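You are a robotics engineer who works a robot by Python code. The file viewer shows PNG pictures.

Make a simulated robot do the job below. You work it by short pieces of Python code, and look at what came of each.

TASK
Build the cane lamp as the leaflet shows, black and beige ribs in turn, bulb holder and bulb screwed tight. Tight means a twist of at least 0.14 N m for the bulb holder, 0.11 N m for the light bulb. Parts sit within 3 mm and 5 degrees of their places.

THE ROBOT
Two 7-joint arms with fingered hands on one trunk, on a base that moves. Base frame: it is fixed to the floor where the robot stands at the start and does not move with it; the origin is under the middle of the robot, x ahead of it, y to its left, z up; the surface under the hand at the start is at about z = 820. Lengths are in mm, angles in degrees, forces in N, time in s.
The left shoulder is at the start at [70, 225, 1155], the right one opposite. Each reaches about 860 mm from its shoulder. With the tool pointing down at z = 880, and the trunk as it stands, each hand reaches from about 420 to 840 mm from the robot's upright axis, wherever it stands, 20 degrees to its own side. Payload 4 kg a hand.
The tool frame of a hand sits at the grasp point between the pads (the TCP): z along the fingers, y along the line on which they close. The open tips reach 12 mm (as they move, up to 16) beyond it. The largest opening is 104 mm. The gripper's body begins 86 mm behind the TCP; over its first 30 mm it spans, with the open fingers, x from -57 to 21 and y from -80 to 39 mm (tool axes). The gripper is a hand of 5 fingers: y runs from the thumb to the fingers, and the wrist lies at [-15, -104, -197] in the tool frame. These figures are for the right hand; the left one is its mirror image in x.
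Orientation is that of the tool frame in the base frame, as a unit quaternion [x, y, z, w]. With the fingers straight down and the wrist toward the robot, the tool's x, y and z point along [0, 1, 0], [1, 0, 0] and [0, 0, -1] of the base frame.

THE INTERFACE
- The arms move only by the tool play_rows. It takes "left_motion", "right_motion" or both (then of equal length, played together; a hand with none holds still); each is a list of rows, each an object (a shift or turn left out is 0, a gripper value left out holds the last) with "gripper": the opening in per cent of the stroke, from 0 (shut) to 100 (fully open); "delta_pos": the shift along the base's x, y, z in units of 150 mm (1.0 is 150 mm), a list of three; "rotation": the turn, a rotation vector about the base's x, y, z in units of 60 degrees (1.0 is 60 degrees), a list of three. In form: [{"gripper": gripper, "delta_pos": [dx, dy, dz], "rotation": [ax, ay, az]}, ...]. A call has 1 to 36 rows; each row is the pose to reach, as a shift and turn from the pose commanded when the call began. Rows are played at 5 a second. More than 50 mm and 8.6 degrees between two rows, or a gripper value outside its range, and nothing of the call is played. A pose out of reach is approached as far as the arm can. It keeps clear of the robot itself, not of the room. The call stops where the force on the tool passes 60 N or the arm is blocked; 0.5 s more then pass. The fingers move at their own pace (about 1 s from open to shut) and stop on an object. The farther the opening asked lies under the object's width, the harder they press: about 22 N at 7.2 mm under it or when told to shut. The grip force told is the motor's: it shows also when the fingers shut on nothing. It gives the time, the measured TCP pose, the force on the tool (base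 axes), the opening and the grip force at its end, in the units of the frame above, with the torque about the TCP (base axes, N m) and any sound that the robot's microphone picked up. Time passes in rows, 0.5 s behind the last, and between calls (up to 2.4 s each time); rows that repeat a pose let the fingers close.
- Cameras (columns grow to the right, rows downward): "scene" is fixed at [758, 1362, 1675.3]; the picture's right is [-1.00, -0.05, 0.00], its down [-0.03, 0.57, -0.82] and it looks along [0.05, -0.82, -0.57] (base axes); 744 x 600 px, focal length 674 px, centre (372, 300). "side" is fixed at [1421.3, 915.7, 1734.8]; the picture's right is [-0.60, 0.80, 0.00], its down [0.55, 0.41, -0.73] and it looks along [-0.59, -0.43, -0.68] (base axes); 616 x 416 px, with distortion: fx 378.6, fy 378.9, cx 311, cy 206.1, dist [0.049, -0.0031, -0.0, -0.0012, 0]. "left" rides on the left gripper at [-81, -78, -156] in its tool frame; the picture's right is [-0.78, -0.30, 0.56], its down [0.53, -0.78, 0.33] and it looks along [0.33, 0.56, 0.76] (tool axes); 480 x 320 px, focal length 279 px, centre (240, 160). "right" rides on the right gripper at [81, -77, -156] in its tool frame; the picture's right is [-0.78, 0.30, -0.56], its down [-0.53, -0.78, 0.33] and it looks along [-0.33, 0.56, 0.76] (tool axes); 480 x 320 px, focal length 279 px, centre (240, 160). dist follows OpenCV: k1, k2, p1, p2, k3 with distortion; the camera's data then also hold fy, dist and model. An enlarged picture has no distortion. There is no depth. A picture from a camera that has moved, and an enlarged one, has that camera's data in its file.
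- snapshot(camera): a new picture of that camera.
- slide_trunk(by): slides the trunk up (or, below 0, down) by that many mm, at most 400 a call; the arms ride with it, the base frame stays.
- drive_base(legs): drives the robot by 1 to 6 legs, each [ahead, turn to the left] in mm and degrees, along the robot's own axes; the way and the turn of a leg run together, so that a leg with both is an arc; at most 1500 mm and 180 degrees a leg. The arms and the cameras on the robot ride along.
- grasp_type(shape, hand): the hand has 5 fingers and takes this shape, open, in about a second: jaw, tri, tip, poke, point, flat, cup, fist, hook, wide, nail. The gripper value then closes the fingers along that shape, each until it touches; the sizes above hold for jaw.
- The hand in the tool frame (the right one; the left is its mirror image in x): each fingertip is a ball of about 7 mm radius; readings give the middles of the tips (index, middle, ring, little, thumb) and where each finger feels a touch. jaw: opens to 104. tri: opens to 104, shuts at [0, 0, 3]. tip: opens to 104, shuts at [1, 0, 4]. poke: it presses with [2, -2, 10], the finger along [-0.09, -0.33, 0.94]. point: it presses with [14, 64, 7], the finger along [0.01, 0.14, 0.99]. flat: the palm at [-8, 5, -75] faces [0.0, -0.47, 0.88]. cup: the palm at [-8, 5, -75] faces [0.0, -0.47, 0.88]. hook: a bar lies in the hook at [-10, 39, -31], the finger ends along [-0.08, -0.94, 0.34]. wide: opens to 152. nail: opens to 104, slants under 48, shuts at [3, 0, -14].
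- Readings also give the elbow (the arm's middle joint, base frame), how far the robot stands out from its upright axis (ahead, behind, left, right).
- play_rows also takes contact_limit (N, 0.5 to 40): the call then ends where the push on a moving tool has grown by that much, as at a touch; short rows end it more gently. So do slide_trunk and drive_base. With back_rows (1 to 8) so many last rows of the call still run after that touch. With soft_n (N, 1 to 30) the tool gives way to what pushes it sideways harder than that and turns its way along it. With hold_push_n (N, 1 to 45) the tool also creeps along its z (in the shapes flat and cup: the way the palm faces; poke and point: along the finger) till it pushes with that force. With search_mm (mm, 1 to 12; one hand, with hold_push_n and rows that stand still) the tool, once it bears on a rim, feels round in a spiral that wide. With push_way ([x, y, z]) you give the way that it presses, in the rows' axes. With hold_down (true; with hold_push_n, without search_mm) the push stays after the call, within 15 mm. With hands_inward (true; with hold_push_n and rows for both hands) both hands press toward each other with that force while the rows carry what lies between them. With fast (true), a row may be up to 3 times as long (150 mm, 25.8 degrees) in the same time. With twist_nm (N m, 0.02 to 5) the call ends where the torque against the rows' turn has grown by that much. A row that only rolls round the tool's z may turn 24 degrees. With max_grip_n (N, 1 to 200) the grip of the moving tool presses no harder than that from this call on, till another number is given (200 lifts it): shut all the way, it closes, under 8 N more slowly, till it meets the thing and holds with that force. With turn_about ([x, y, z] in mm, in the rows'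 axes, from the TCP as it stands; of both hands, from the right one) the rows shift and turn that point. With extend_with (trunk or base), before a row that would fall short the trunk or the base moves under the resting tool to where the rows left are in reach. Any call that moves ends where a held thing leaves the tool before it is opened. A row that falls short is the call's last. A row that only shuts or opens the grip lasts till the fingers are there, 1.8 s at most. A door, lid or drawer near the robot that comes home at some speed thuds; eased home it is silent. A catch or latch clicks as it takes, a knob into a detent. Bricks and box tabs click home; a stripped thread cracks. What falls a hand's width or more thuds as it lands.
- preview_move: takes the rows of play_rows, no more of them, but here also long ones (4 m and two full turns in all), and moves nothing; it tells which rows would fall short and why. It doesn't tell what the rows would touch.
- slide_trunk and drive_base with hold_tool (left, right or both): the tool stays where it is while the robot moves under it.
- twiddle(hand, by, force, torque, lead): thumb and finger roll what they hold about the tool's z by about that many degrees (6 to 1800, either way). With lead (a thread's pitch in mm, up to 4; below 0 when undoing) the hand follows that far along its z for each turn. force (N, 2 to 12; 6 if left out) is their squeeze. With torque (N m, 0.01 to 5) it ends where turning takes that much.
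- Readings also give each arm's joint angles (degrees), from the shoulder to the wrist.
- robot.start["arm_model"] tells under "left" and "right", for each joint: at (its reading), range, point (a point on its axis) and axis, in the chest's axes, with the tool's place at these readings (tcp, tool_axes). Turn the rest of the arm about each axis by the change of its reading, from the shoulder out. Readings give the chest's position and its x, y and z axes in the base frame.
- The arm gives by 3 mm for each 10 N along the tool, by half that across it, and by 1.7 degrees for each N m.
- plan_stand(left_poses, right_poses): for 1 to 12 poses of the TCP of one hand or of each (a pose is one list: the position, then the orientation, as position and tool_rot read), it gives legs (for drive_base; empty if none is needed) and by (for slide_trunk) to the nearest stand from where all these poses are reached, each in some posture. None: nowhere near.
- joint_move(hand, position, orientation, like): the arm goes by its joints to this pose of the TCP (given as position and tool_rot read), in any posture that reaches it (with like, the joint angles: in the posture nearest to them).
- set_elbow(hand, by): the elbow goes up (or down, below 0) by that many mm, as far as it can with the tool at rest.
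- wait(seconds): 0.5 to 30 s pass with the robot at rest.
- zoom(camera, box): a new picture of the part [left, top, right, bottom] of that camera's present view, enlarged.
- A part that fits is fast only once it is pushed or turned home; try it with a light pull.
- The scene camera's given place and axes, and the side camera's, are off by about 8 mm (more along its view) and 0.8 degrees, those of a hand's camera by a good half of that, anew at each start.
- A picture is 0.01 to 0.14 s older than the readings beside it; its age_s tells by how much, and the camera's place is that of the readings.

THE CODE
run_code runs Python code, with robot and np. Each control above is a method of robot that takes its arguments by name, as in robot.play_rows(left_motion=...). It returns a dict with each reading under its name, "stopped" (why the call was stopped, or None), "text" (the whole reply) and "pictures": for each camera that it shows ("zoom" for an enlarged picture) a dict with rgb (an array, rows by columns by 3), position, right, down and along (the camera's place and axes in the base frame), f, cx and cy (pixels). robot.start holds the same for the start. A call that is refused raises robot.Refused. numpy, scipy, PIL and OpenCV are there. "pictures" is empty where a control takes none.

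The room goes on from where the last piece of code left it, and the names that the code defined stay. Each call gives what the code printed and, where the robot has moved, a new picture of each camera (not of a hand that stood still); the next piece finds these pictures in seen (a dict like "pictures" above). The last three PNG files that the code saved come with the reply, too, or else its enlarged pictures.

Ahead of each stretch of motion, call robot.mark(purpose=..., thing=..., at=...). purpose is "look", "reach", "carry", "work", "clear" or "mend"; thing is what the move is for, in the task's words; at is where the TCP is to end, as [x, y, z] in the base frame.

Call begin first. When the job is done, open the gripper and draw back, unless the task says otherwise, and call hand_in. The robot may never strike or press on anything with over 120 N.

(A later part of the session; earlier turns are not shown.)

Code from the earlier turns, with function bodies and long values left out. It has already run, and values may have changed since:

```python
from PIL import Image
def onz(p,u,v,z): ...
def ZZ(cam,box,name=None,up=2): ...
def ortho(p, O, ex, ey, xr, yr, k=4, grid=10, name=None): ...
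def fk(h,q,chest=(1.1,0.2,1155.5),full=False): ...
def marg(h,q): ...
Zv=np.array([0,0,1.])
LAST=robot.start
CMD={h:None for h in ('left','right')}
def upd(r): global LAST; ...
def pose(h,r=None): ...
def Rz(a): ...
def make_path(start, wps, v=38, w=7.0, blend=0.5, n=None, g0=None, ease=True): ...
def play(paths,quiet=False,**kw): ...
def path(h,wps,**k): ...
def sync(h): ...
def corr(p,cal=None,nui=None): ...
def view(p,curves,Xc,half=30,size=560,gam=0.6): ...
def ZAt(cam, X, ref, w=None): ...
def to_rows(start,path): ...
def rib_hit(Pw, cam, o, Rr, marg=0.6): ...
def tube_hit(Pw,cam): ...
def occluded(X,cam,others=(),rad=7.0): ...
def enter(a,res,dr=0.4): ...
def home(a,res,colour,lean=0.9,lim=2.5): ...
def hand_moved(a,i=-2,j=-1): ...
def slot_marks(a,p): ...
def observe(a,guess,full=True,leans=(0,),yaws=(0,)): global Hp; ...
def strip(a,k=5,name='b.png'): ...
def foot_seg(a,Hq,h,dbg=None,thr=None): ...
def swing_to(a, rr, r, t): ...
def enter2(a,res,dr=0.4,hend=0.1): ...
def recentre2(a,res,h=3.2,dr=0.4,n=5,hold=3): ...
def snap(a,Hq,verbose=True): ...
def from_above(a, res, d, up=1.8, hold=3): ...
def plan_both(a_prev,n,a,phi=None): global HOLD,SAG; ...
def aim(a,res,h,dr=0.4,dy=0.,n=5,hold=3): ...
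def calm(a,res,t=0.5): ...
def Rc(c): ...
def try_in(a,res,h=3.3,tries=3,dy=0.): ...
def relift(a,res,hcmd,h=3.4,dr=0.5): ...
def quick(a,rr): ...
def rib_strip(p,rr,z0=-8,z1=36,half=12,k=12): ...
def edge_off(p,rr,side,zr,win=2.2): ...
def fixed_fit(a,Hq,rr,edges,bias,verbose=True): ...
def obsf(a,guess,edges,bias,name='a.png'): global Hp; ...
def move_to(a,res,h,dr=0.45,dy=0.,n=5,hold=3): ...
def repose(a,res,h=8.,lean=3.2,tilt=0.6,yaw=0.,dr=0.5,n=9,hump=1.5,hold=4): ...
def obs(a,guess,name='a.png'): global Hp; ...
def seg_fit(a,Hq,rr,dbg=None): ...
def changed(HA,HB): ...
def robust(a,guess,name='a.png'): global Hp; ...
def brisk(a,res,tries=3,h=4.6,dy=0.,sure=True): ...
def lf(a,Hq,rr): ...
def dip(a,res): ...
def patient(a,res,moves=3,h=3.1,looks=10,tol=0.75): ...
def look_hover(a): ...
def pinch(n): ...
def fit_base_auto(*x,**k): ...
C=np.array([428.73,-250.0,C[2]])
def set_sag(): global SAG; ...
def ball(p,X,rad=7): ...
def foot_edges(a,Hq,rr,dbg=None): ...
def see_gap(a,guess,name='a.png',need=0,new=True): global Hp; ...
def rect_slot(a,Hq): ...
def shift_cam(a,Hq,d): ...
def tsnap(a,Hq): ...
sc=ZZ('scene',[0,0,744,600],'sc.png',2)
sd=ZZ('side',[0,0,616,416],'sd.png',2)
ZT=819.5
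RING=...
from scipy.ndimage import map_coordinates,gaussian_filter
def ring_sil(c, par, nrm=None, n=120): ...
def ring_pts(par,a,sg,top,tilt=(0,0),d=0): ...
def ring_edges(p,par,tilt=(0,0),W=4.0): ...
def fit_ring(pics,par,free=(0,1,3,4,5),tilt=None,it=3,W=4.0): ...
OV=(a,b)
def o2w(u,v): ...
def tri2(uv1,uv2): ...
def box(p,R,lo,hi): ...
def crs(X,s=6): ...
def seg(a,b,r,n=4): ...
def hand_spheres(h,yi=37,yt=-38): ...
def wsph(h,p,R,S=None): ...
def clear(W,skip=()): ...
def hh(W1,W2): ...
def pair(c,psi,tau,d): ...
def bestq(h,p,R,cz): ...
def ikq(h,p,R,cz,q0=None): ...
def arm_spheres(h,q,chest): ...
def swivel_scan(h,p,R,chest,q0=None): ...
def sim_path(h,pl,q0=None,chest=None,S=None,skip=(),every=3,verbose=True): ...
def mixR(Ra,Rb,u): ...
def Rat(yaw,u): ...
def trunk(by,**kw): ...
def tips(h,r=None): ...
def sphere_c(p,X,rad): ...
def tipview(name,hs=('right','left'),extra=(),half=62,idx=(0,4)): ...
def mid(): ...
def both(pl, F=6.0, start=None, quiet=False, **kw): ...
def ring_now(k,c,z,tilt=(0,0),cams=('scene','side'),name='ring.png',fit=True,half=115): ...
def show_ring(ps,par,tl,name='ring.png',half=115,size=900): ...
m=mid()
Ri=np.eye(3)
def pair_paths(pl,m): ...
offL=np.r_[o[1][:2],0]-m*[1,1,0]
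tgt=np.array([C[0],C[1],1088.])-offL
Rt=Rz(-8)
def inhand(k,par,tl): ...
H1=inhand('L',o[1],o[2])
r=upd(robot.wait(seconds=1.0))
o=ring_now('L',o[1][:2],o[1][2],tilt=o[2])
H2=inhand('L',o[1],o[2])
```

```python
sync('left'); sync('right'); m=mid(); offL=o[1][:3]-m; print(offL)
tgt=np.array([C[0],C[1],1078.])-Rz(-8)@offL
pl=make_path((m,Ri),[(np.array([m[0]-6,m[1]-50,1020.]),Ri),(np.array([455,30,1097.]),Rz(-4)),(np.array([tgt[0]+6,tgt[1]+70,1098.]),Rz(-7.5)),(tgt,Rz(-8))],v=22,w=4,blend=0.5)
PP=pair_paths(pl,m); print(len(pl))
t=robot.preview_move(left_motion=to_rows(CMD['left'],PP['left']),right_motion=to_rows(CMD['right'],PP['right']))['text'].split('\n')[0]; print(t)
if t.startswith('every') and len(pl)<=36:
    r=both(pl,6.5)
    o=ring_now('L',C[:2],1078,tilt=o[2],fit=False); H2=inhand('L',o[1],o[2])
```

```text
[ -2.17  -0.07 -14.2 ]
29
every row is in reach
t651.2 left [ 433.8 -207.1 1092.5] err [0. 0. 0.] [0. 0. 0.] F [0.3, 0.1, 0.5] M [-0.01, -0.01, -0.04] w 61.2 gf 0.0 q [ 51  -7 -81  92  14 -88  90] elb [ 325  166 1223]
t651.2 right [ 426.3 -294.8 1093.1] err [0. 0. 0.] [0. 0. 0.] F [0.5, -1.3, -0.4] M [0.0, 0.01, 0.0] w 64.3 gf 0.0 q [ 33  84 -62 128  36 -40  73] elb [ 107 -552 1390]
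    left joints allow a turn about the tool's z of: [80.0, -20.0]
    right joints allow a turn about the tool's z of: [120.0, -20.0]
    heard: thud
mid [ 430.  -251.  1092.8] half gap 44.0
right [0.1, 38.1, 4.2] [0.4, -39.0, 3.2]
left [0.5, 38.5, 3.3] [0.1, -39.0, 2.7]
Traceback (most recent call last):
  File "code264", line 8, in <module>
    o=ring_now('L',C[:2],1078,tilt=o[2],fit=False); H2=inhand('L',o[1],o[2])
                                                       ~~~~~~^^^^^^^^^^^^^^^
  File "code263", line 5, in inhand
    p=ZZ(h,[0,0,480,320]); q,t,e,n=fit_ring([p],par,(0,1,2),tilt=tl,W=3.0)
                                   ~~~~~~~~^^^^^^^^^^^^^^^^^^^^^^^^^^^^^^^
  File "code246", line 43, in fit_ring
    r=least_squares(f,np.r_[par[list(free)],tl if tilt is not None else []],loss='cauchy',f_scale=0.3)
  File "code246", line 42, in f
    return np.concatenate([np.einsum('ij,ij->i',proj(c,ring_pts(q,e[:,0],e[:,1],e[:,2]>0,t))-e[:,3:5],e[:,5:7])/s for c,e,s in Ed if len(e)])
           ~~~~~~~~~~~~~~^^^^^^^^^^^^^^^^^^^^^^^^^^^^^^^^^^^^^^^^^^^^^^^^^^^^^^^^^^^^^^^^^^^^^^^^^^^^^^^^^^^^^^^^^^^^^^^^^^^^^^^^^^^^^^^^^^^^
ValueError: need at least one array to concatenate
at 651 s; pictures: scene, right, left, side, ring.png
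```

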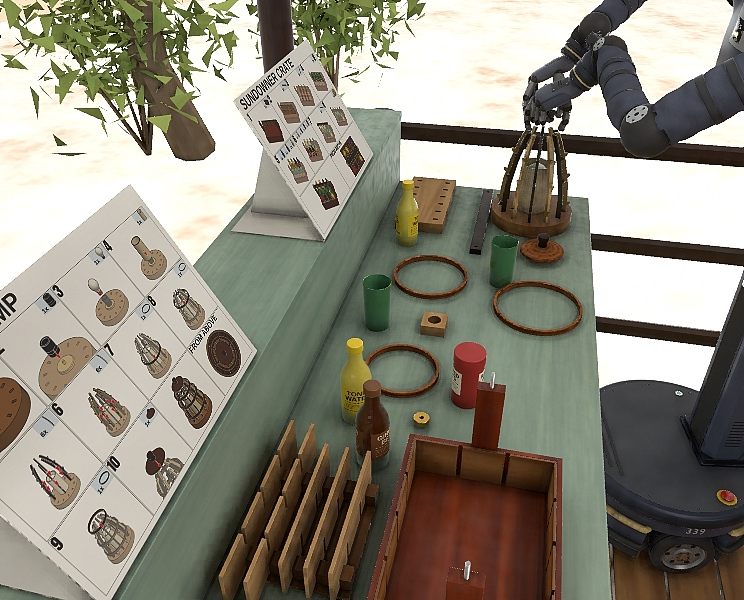

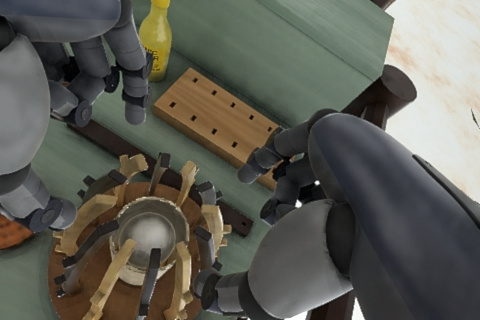

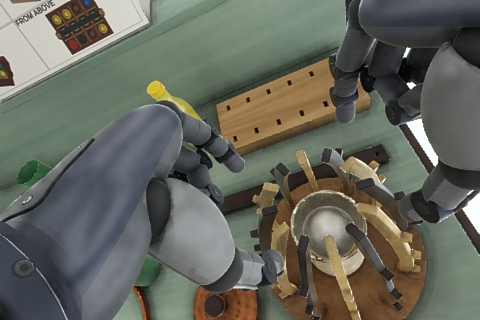

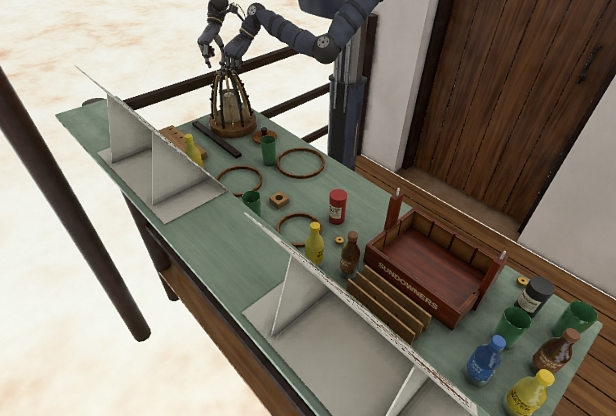

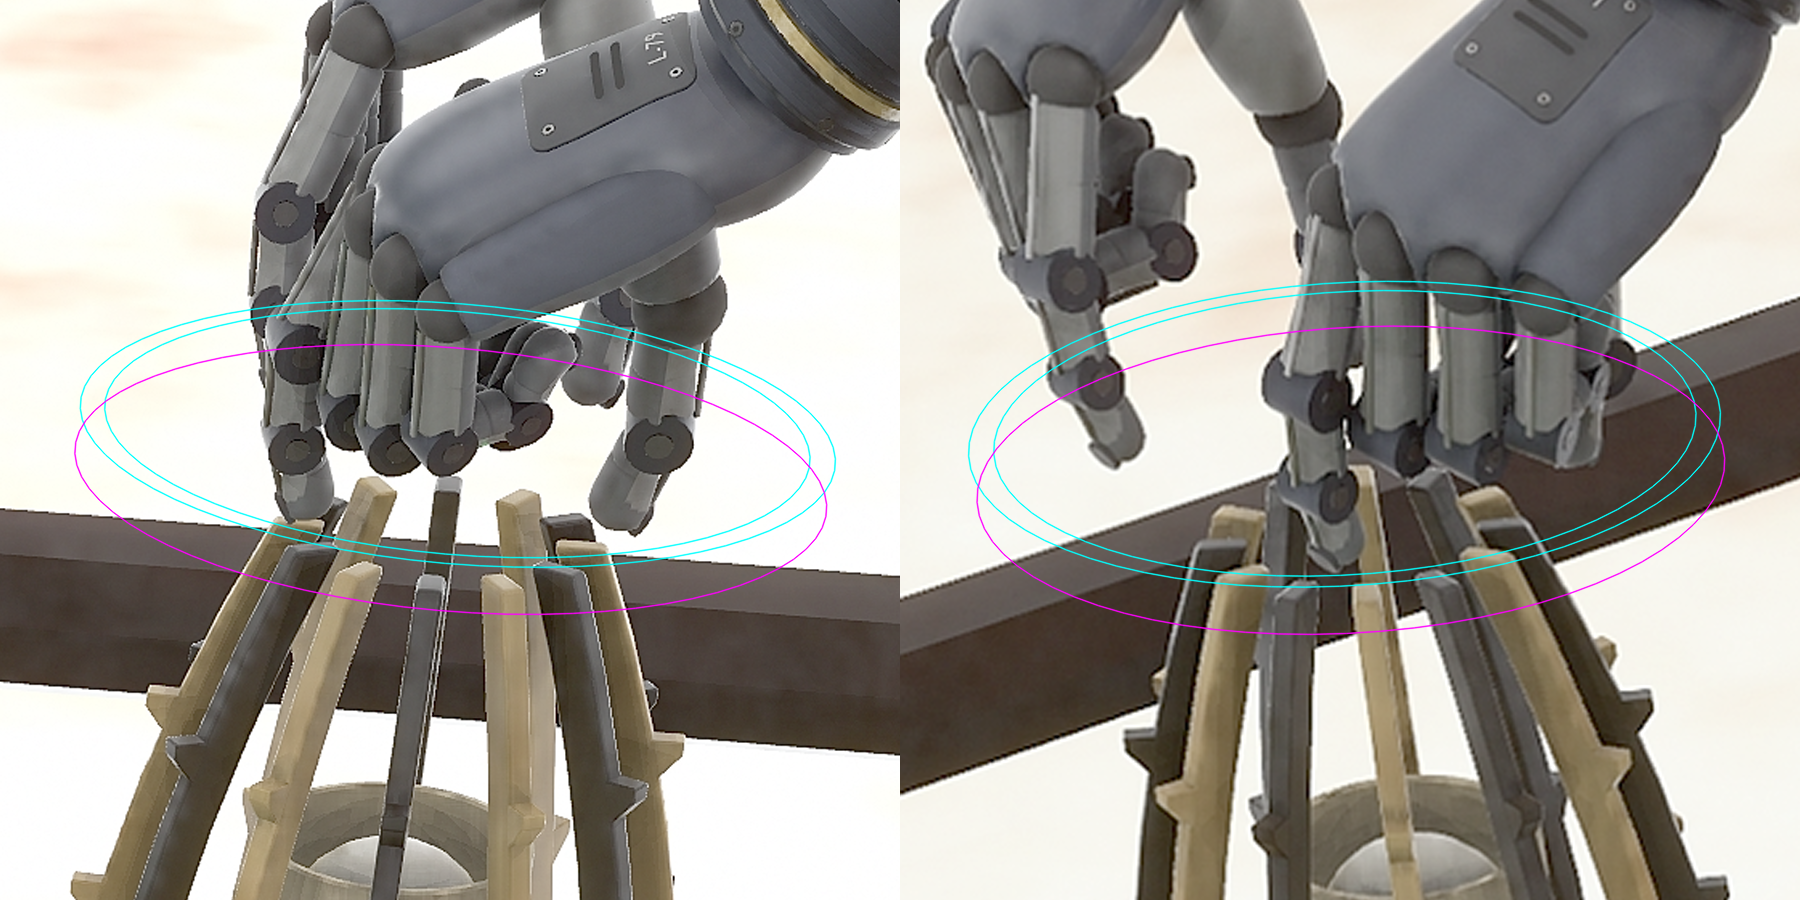

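```python
a=ZZ('scene',[300,150,640,480]); b=ZZ('side',[150,100,450,310])
i1=ortho(a,[0,0,ZT],[0,-1,0],[1,0,0],(-620,260),(330,930),k=1.8,grid=50,name='o1.png')
d=np.abs(a['rgb'].astype(float)-OV[0]['rgb']).mean(2); d2=np.abs(b['rgb'].astype(float)-OV[1]['rgb']).mean(2)
print(d.shape,d2.shape)
Image.fromarray(np.uint8(np.clip(gaussian_filter(d,1)*4,0,255))).save('diff.png')
X=onz(sc,538,307,ZT+6); print(X)
par=np.array([X[0],X[1],ZT,94.2,88.,12]); ps=[ZAt('scene',X,sc),ZAt('side',X,sd)]
par,tl,e,n=fit_ring(ps,par,(0,1),W=6.0); par,tl,e,n=fit_ring(ps,par,(0,1,2),tilt=(0,0)); print(par,tl,e,n)
show_ring(ps,par,tl)
```

```text
(600, 744) (417, 616)
[462.68 147.95 825.5 ]
[469.78 162.99 819.83  94.2   88.    12.  ] [-0.08 -0.02] 0.15498247730487422 [233, 240]
at 651 s; pictures: o1.png, diff.png, ring.png
```

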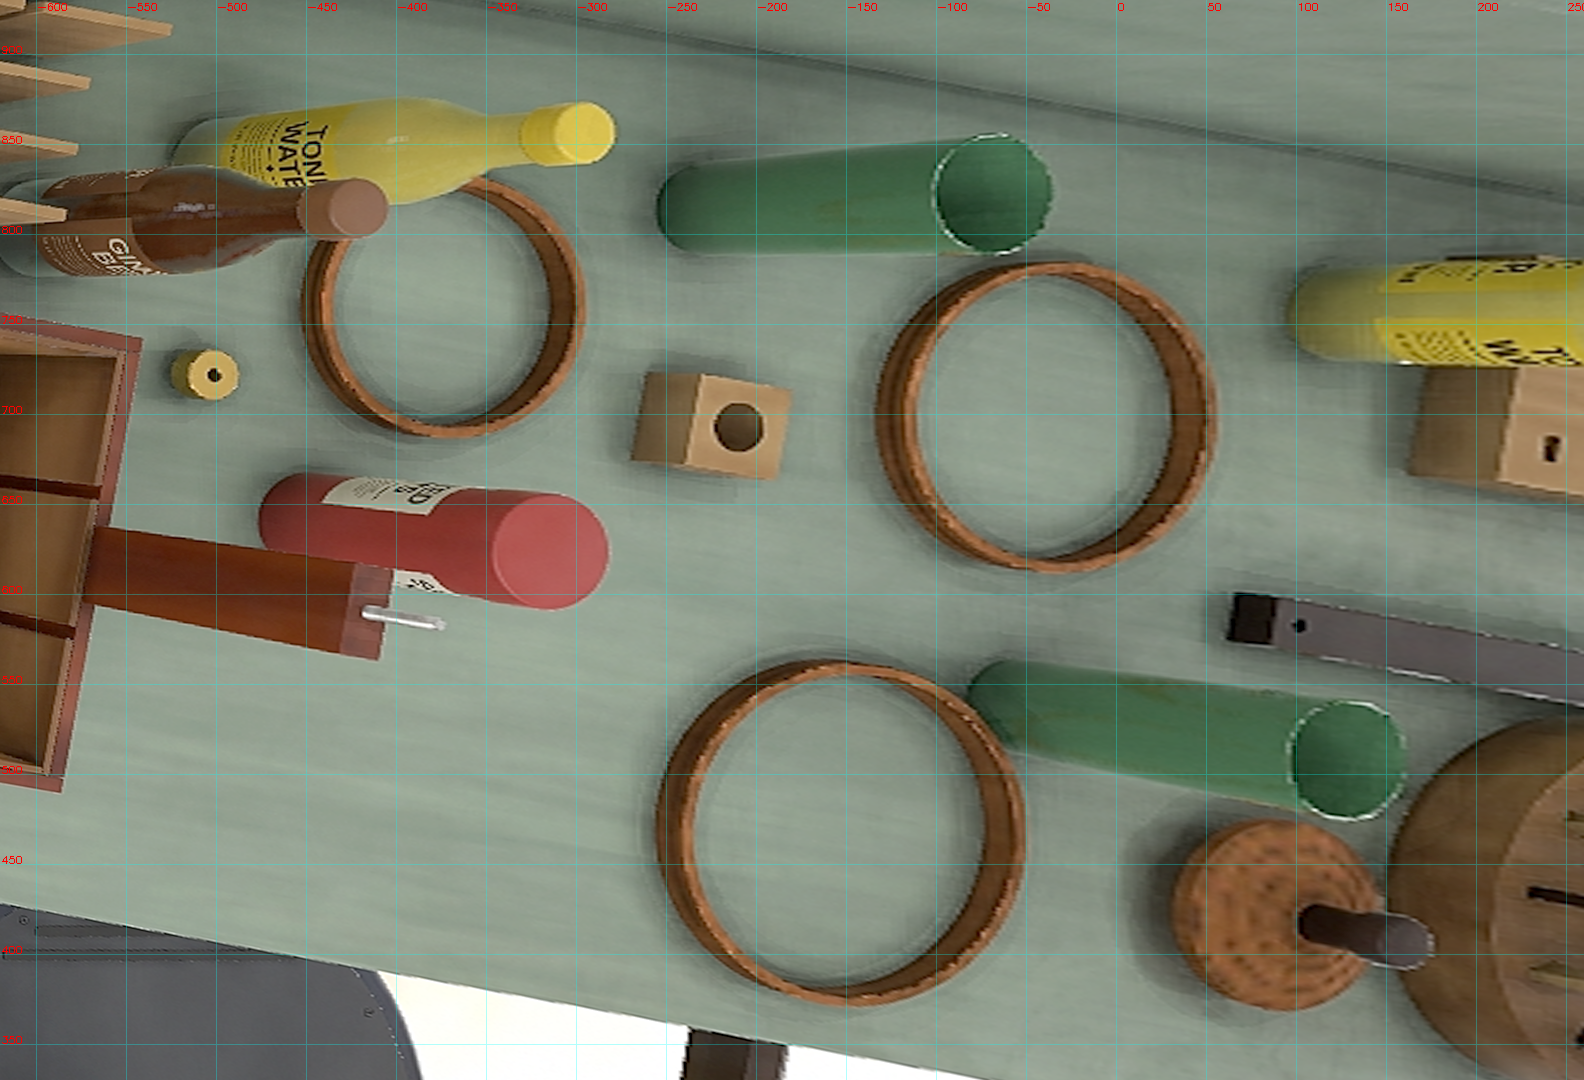

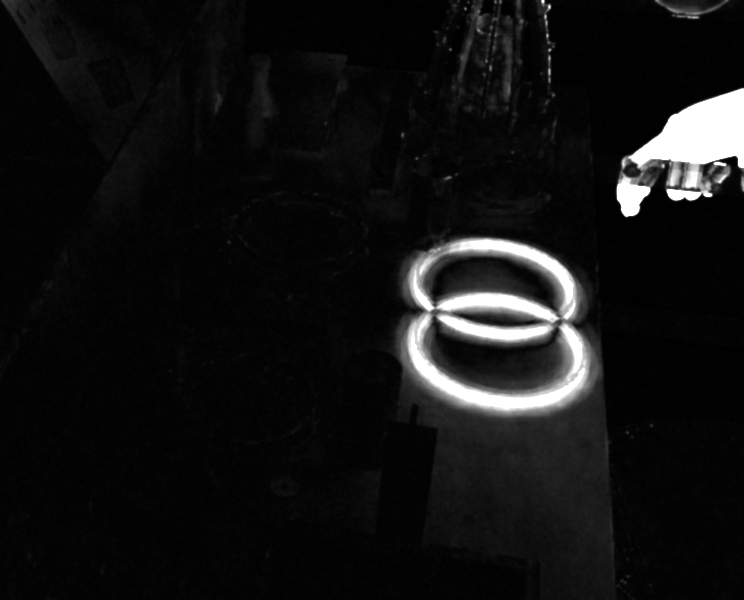

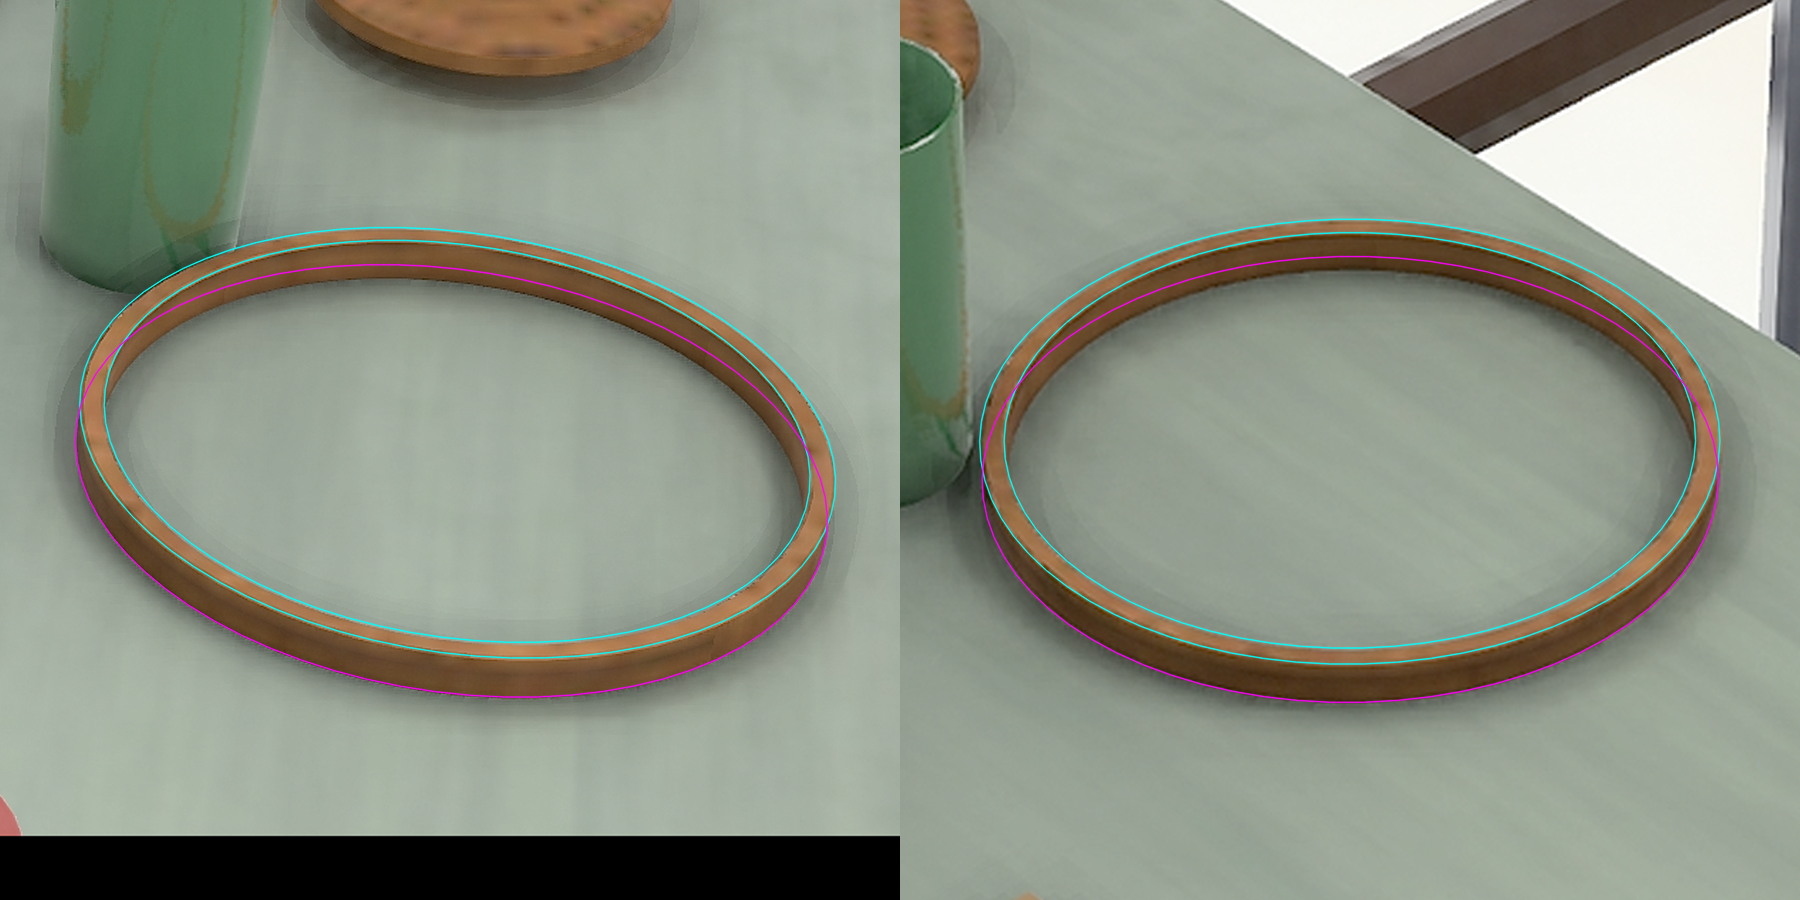

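```python
RING['L']['c']=np.array([469.8,163.0])
def hand_spheres(h,yi=7,yt=-8):
    S=[]
    for x in(-41,-17,5): S+=seg((x,-45,-108),(x,18,-82),16,5)
    S+=[(-15,-66,-135,38),(-15,-85,-165,36),(-15,-104,-197,42),(86,-85,-167,21)]+seg((70,-82,-160),(20,-70,-140),7)
    for x in(-10,-27,-44): S+=[(x,y,z,9) for y,z in((25,-80),(29,-60),(30,-40),(10,-40),(-4,-56))]
    pip=(5,30+0.45*(yi-7),-42); dip=(3,yi+14-0.3*(yi-7),-14); mcp=(3,-42+0.3*(yt+8),-48); ip=(2,yt-16-0.3*(yt+8),-15)
    S+=seg((8,22,-85),pip,9.5)+seg(pip,dip,9)+seg((5,-45,-90),mcp,14)+seg(mcp,ip,10)
    S=np.array(S,float)
    if h=='left': S[:,0]*=-1
    return S
for psi in(-45,-35,-25,-15):
    for tau,z in((6,831),(24,838)):
        P=pair([*RING['L']['c'],z],psi,tau,100 if tau>10 else 106); Wr=wsph('right',*P['right']); Wl=wsph('left',*P['left'])
        s=f'psi {psi} t{tau} R{clear(Wr)} L{clear(Wl)} hh {hh(Wr,Wl)}'.replace('np.float64','')
        for h in P:
            q,e,el=ikq(h,*P[h],1320,LAST[h+'_joint angles'] if h=='left' else [45,-4,-86,70,10,-61,87]); s+=f' {h[0]} e{e:.0f} m{marg(h,q):.0f} {q.round().astype(int)} elb{el.round().astype(int)} {clear(arm_spheres(h,q,(0,0,1320)))[0]}'
        print(s)
```

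```text
psi -45 t6 R((55.5), 'cap') L((51.0), 'stand') hh 33.9 r e0 m9 [ 10 -14 -57  79 -37 -99 100] elb[ 134 -128 1011] 185.3 l e0 m68 [ 43  47 -69  76  89 -36 -32] elb[ 237  454 1150] 131.2
psi -45 t24 R((52.1), 'cap') L((47.2), 'stand') hh 136.7 r e0 m15 [  2  -8 -57  89 -44 -84 110] elb[  91 -161  996] 199.2 l e0 m56 [ 37  38 -48  59  99 -59 -45] elb[ 242  416 1112] 81.4
psi -35 t6 R((37.3), 'cap') L((72.5), 'stand') hh 33.9 r e0 m15 [ 12  -8 -59  84 -31 -94  93] elb[ 148 -161 1005] 159.7 l e0 m61 [ 44  52 -76  83  77 -28  -9] elb[ 224  474 1167] 152.3
psi -35 t24 R((32.2), 'cap') L((70.1), 'stand') hh 136.7 r e0 m21 [  5  -2 -57  93 -36 -78 102] elb[ 107 -198  993] 169.6 l e0 m65 [ 32  45 -50  70  99 -48 -33] elb[ 212  447 1120] 105.5
psi -25 t6 R((28.2), 'cap') L((97.8), 'stand') hh 33.9 r e0 m22 [ 17  -1 -64  88 -22 -90  89] elb[ 176 -198 1008] 123.1 l e0 m54 [ 41  56 -76  90  56 -26  19] elb[ 207  487 1172] 177.6
psi -25 t24 R((21.5), 'cap') L((96.4), 'stand') hh 136.7 r e0 m28 [ 10   5 -59  96 -26 -73  97] elb[ 135 -235  996] 131.8 l e0 m65 [ 31  52 -58  79  99 -34 -20] elb[ 191  476 1142] 136.6
psi -15 t6 R((25.0), 'cup1') L((122.5), 'stand') hh 33.9 r e0 m27 [ 24   4 -68  90 -13 -85  86] elb[ 210 -232 1021] 87.8 l e0 m48 [ 37  58 -73  96  36 -30  44] elb[ 188  495 1170] 205.3
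psi -15 t24 R((23.1), 'cap') L((113.5), 'can') hh 136.7 r e0 m34 [ 16  11 -62  96 -15 -67  91] elb[ 169 -269 1008] 93.6 l e0 m22 [  73   56 -125   88   35    3   77] elb[ 254  490 1250] 171.4
at 651 s; pictures: none, as the robot has not moved
```

```python
PSI_L=-22; T0=6
sync('left'); sync('right')
PL=pair([*RING['L']['c'],839+150],PSI_L,T0,108)
PM=pair([450,-50,1100],-13,10,96)
PP={h:path(h,[PM[h],PL[h]],v=34,w=6,n=16) for h in PL}
PP={h:[(p,R,max(0.,60-10.*(i+1))) for i,(p,R,_) in enumerate(PP[h])] for h in PP}
def prev2(PP): return robot.preview_move(**{h+'_motion':to_rows(CMD[h],PP[h]) for h in PP})['text'].split('\n')[0]
print(prev2(PP))
for h in PP:
    q=sim_path(h,PP[h],every=3); ch=np.array(LAST['chest position'])-Zv*150
    print('  low:',clear(arm_spheres(h,q,ch)),fk(h,q,ch,True)[2][3].round())
print([hh(wsph('right',*a[:2]),wsph('left',*b[:2])) for a,b in zip(PP['right'],PP['left'])])
```

```text
every row is in reach
0 [ 426 -289 1093] e0 m15 [ 33  83 -62 129  35 -42  74] [ 110 -550 1385] arm 200.5 lamp hand 37.5 lamp
3 [ 427 -215 1097] e0 m10 [ 35  67 -61 134  25 -67  83] [ 160 -522 1315] arm 194.0 lamp hand 40.8 lamp
6 [ 428 -134 1087] e0 m12 [ 37  46 -66 132  16 -89  89] [ 222 -451 1241] arm 179.9 lamp hand 52.0 lamp
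9 [ 429  -57 1053] e0 m17 [ 37  29 -72 122   7 -98  93] [ 254 -368 1194] arm 136.7 lamp hand 87.8 lamp
12 [ 429   18 1013] e0 m15 [  35   14  -77  107    0 -100   97] [ 262 -285 1166] arm 109.4 lamp hand 105.2 cup1
15 [429  63 989] e0 m16 [ 34   5 -78  96  -3 -99  99] [ 258 -234 1156] arm 104.4 lamp hand 80.5 cup1
  low: (np.float64(44.8), 'lamp') [ 258. -234. 1006.]
0 [ 435 -198 1093] e0 m18 [ 51  -5 -81  94  15 -88  90] [ 327  176 1226] arm 203.0 lamp hand 38.8 lamp
3 [ 450 -100 1096] e0 m30 [ 52  12 -79 108  20 -85  84] [ 331  275 1232] arm 250.8 lamp hand 111.1 lamp
6 [ 466    4 1092] e0 m27 [ 53  31 -77 117  26 -75  75] [ 306  377 1254] arm 319.8 lamp hand 168.2 cup1
9 [ 482  104 1066] e0 m27 [ 51  47 -77 117  32 -60  63] [ 259  454 1283] arm 319.1 cup1 hand 139.9 cup1
12 [ 499  199 1022] e0 m35 [ 49  58 -79 109  40 -41  47] [ 218  494 1307] arm 315.3 cup1 hand 140.4 cup1
15 [510 263 989] e0 m45 [ 50  62 -82  99  52 -30  31] [ 205  506 1318] arm 282.7 can hand 155.7 can
  low: (np.float64(187.7), 'can') [ 205.  506. 1168.]
[np.float64(-36.1), np.float64(-29.2), np.float64(-25.4), np.float64(-22.6), np.float64(-19.2), np.float64(-15.1), np.float64(-10.2), np.float64(-4.8), np.float64(1.4), np.float64(7.6), np.float64(12.8), np.float64(17.2), np.float64(21.7), np.float64(27.2), np.float64(35.1), np.float64(37.9)]
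at 651 s; pictures: scene, side
```

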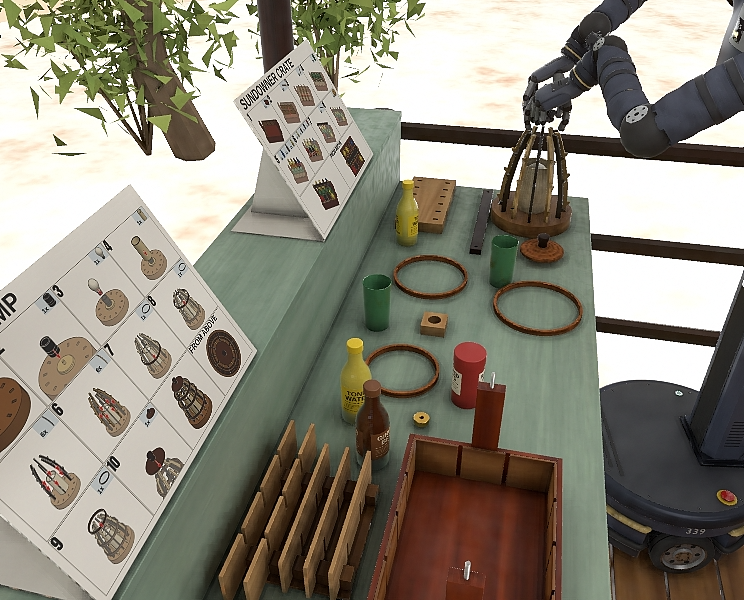

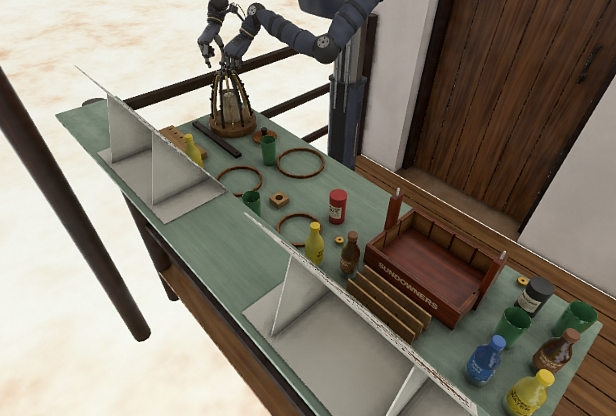

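```python
pr,Rr=pose('right'); X=pr+Rr@[86,-85,-167]
ims=[view(ZAt(cam,X,ref,w_),[],X,half=120,size=700) for cam,ref,w_ in(('scene',sc,130),('side',sd,104))]
Image.fromarray(np.hstack(ims)).save('cams.png')
print(LAST['left_wrist_force'],LAST['right_wrist_force'])
```

```text
[0.3, 0.1, 0.5] [0.5, -1.3, -0.4]
at 651 s; pictures: cams.png
```

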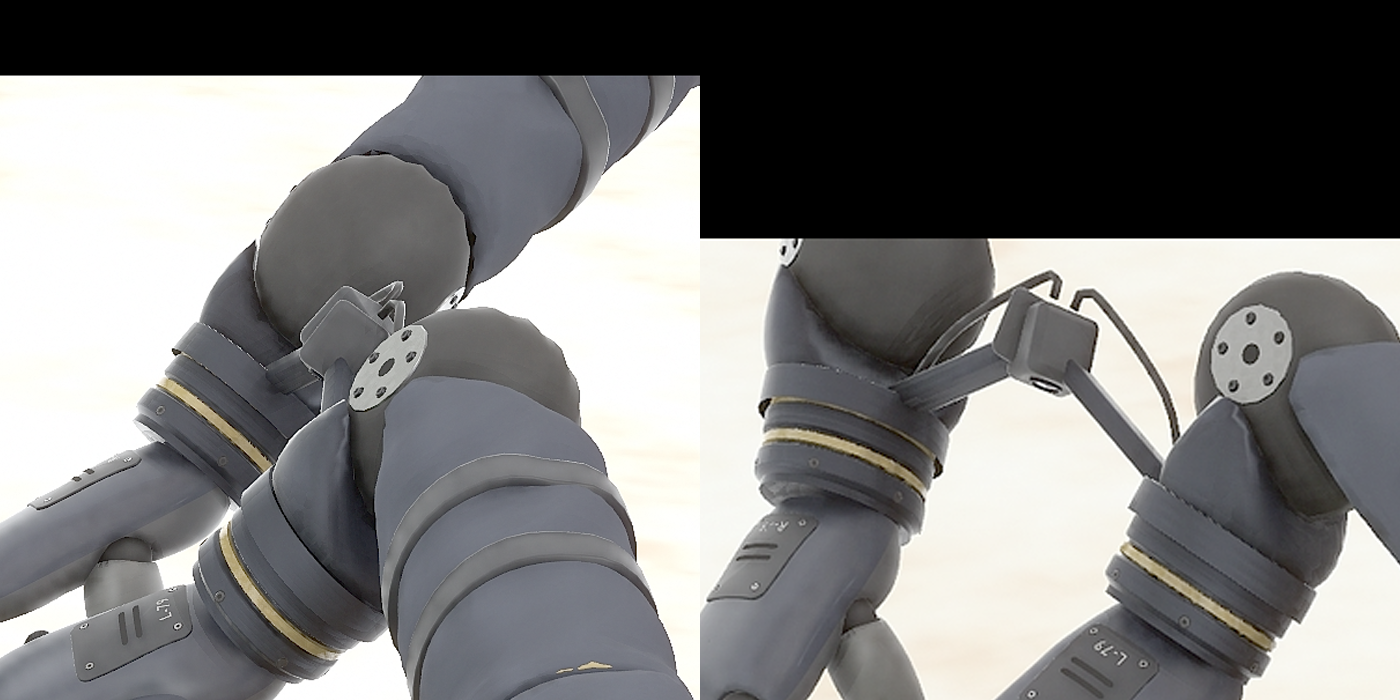

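```python
PL=pair([*RING['L']['c'],839+140],PSI_L,T0,108)
PM=pair([448,-60,1102],-13,12,100)
pl_=path('left',[(CMD['left'][0]+[5,75,4],CMD['left'][1]),PM['left'],PL['left']],v=34,w=6,n=19)
pr_=[(*CMD['right'],None)]*2+path('right',[PM['right'],PL['right']],v=34,w=6,n=17)
PP={'right':pr_,'left':pl_}
PP={h:[(p,R,max(0.,60-10.*(i+1))) for i,(p,R,_) in enumerate(PP[h])] for h in PP}
print([float(hh(wsph('right',*a[:2]),wsph('left',*b[:2]))) for a,b in zip(PP['right'],PP['left'])])
print([float(clear(wsph('right',*a[:2]))[0]) for a in PP['right']])
t=prev2(PP); print(t)
if t.startswith('every'):
    robot.mark(purpose='mend',thing='large ring',at=[float(x) for x in PL['right'][0]-Zv*148])
    r=play(PP,max_grip_n=6)
    for h in('right','left'): print(h,r[h+'_fingertips'])
    ch=np.array(LAST['chest position'])-Zv*140; print(clear(arm_spheres('right',r['right_joint angles'],ch)))
```

```text
[-32.4, -12.5, 11.3, 23.7, 26.0, 27.0, 28.5, 30.0, 31.5, 32.9, 34.1, 34.6, 34.4, 34.2, 34.1, 34.1, 35.2, 37.2, 37.9]
[37.8, 37.8, 37.6, 38.5, 40.2, 41.9, 42.9, 50.0, 49.2, 49.3, 57.5, 72.9, 87.1, 100.2, 112.9, 95.4, 81.7, 74.9, 73.0]
every row is in reach
t655.6 right [429.6  61.7 979. ] err [ 0.26 -1.16  0.  ] [-0.08 -0.14 -0.06] F [0.0, 1.0, 0.1] M [0.01, 0.02, -0.04] w 0.0 gf 5.9 q [ 35   5 -80  95  -2 -98 101] elb [ 260 -236 1159]
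t655.6 left [511.2 265.6 978.5] err [ 0.94  2.46 -0.5 ] [-0.07 -0.22  0.38] F [0.0, 0.8, -0.6] M [0.02, 0.01, -0.03] w 0.0 gf 6.3 q [ 56  61 -92  98  49 -26  37] elb [ 217  505 1329]
    left joints allow a turn about the tool's z of: [0.0, -160.0]
    right joints allow a turn about the tool's z of: [30.0, -110.0]
right [[2.2, 3.0, 3.7], [-9.4, -2.8, -46.9], [-24.8, -6.7, -55.5], [-36.0, -7.6, -62.2], [-1.2, -9.2, 3.6]]
left [[-1.6, 4.3, 4.2], [7.8, -3.1, -57.0], [24.6, -4.5, -64.3], [37.1, -5.8, -69.5], [0.9, -4.9, 2.2]]
(np.float64(41.8), 'lamp')
at 656 s; pictures: scene, right, left, side
```

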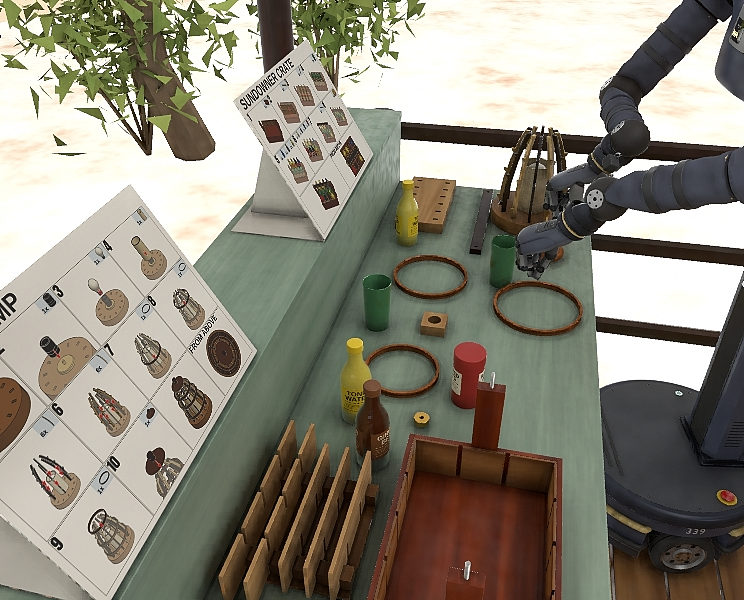

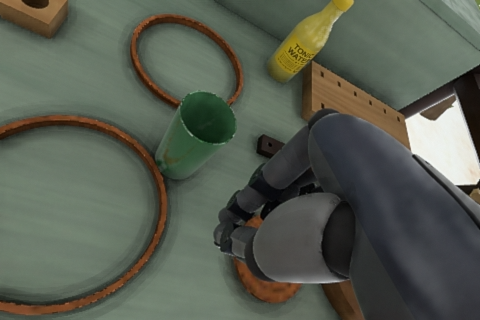

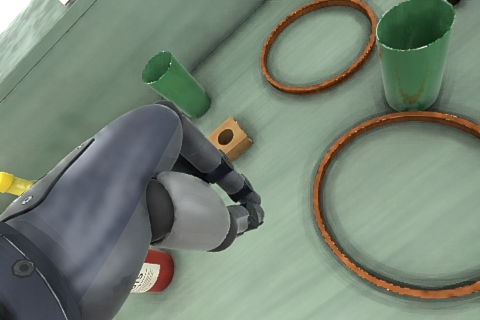

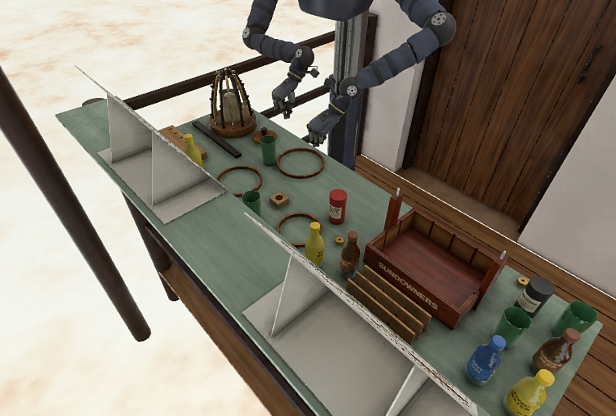

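```python
r=trunk(-138)
for h in('right','left'): print(h,r[h+'_fingertips'])
tipview('tips.png',half=45)
```

```text
t660.1 left [509.7 263.8 841.5] err [-0.56  0.66  0.5 ] [-0.08 -0.26 -0.29] F [-1.2, 0.3, 0.5] M [-0.02, 0.01, 0.04] w 0.0 gf 6.0 q [ 57  61 -93  97  49 -25  37] elb [ 217  503 1190]
t660.1 right [429.5  62.6 840.4] err [ 0.16 -0.26 -0.6 ] [-0.08 -0.15  0.1 ] F [0.6, -0.1, -0.4] M [-0.01, -0.01, 0.01] w 0.0 gf 5.6 q [ 35   5 -80  95  -2 -98 101] elb [ 258 -236 1022]
chest 1427.2 -> [-0.4, 0.7, 1292.9]
right [[2.2, 3.0, 3.7], [-9.4, -2.8, -46.9], [-24.8, -6.7, -55.5], [-36.0, -7.6, -62.2], [-1.2, -9.2, 3.6]]
left [[-2.0, 3.4, 4.4], [9.2, -3.2, -50.3], [24.9, -6.6, -58.7], [36.2, -8.4, -63.8], [0.7, -5.4, 3.7]]
right [[433.3, 63.9, 837.0], [420.7, 65.3, 836.7]]
left [[511.9, 260.2, 837.3], [504.8, 266.1, 837.7]]
at 662 s; pictures: scene, right, left, side, tips.png
```

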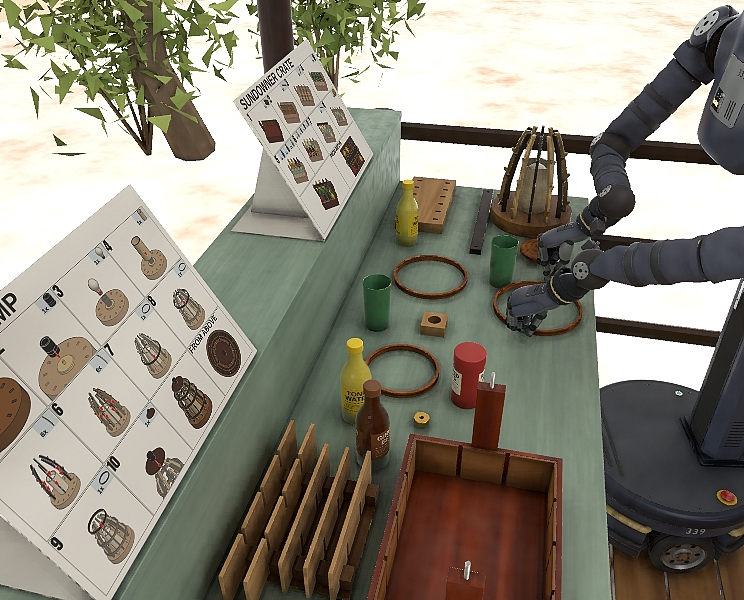

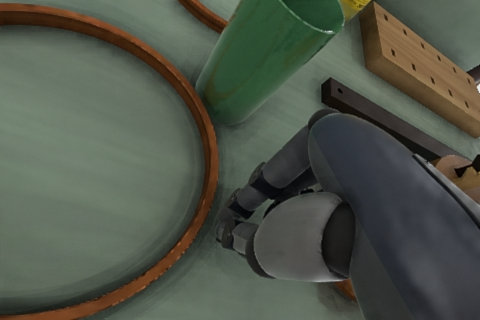

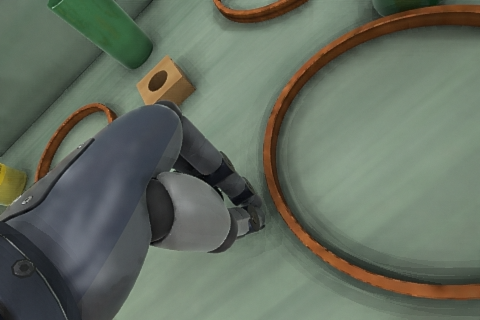

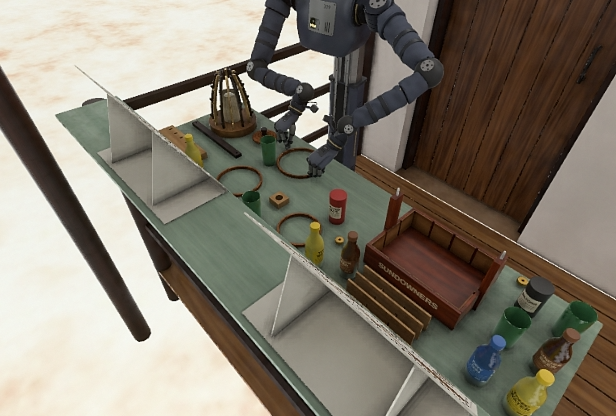

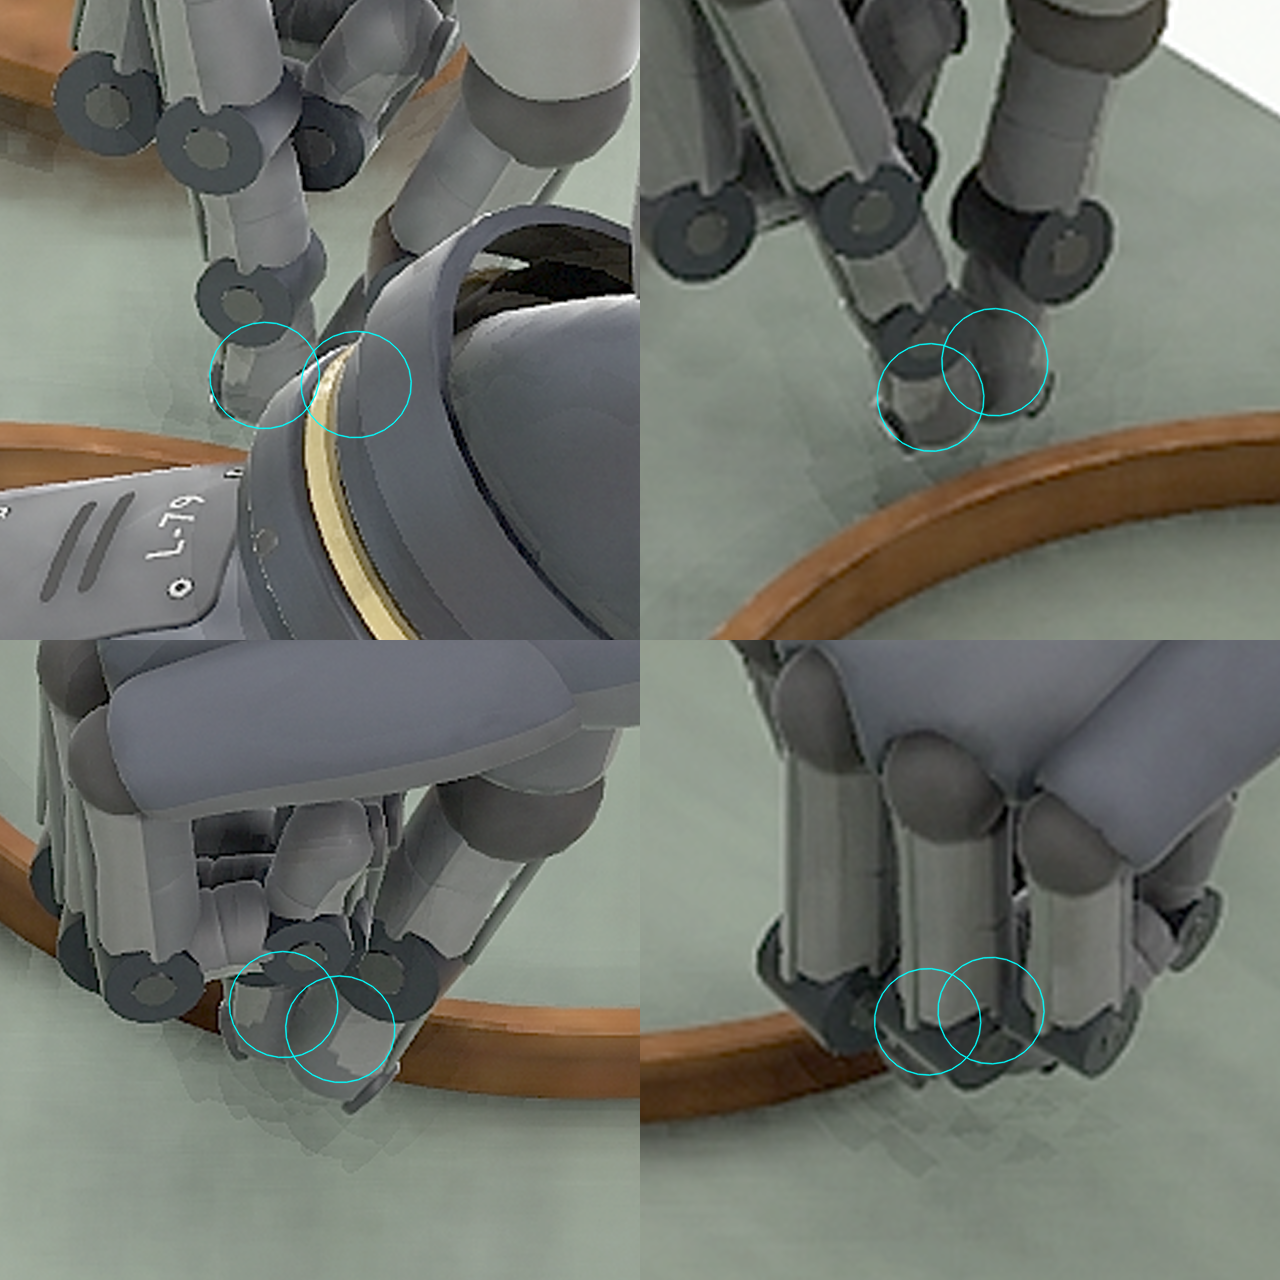

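```python
u=Rz(PSI_L)@[0,1,0]
tg={'right':CMD['right'][0]+u*3.5-Zv*8.0,'left':CMD['left'][0]-u*3.5-Zv*8.6}
r=play({h:[(p,R,0.) for p,R,_ in path(h,[(tg[h],CMD[h][1])],n=4)] for h in tg},contact_limit=3.0,max_grip_n=3)
for h in('right','left'): print(h,r[h+'_fingertips'])
tipview('tips.png',half=40)
```

```text
t665.7 right [431.5  65.6 833.1] err [ 0.85 -0.51  0.1 ] [ 0.01 -0.08  0.11] F [-0.1, 0.3, 0.3] M [0.0, 0.02, 0.02] w 0.0 gf 3.4 q [ 34   5 -80  93  -3 -96 101] elb [ 260 -230 1019]
t665.7 left [508.5 261.9 832.9] err [-0.45  2.01  0.5 ] [-0.14 -0.16 -0.2 ] F [0.6, 0.2, 1.0] M [-0.01, 0.01, 0.03] w 0.0 gf 3.0 q [ 55  60 -93  96  48 -25  38] elb [ 216  500 1186]
    left joints allow a turn about the tool's z of: [0.0, -170.0]
    right joints allow a turn about the tool's z of: [40.0, -120.0]
right [[2.2, 3.0, 3.7], [-9.6, -3.8, -48.9], [-25.4, -6.5, -56.4], [-35.5, -8.3, -63.6], [-0.6, -8.5, 4.6]]
left [[-1.7, 2.6, 4.2], [9.0, -4.8, -47.2], [25.0, -6.5, -56.6], [35.4, -8.6, -62.4], [0.3, -9.1, 3.7]]
right [[435.2, 66.9, 829.7], [423.6, 68.7, 828.5]]
left [[510.1, 258.9, 828.9], [500.1, 265.2, 829.2]]
at 668 s; pictures: scene, right, left, side, tips.png
```

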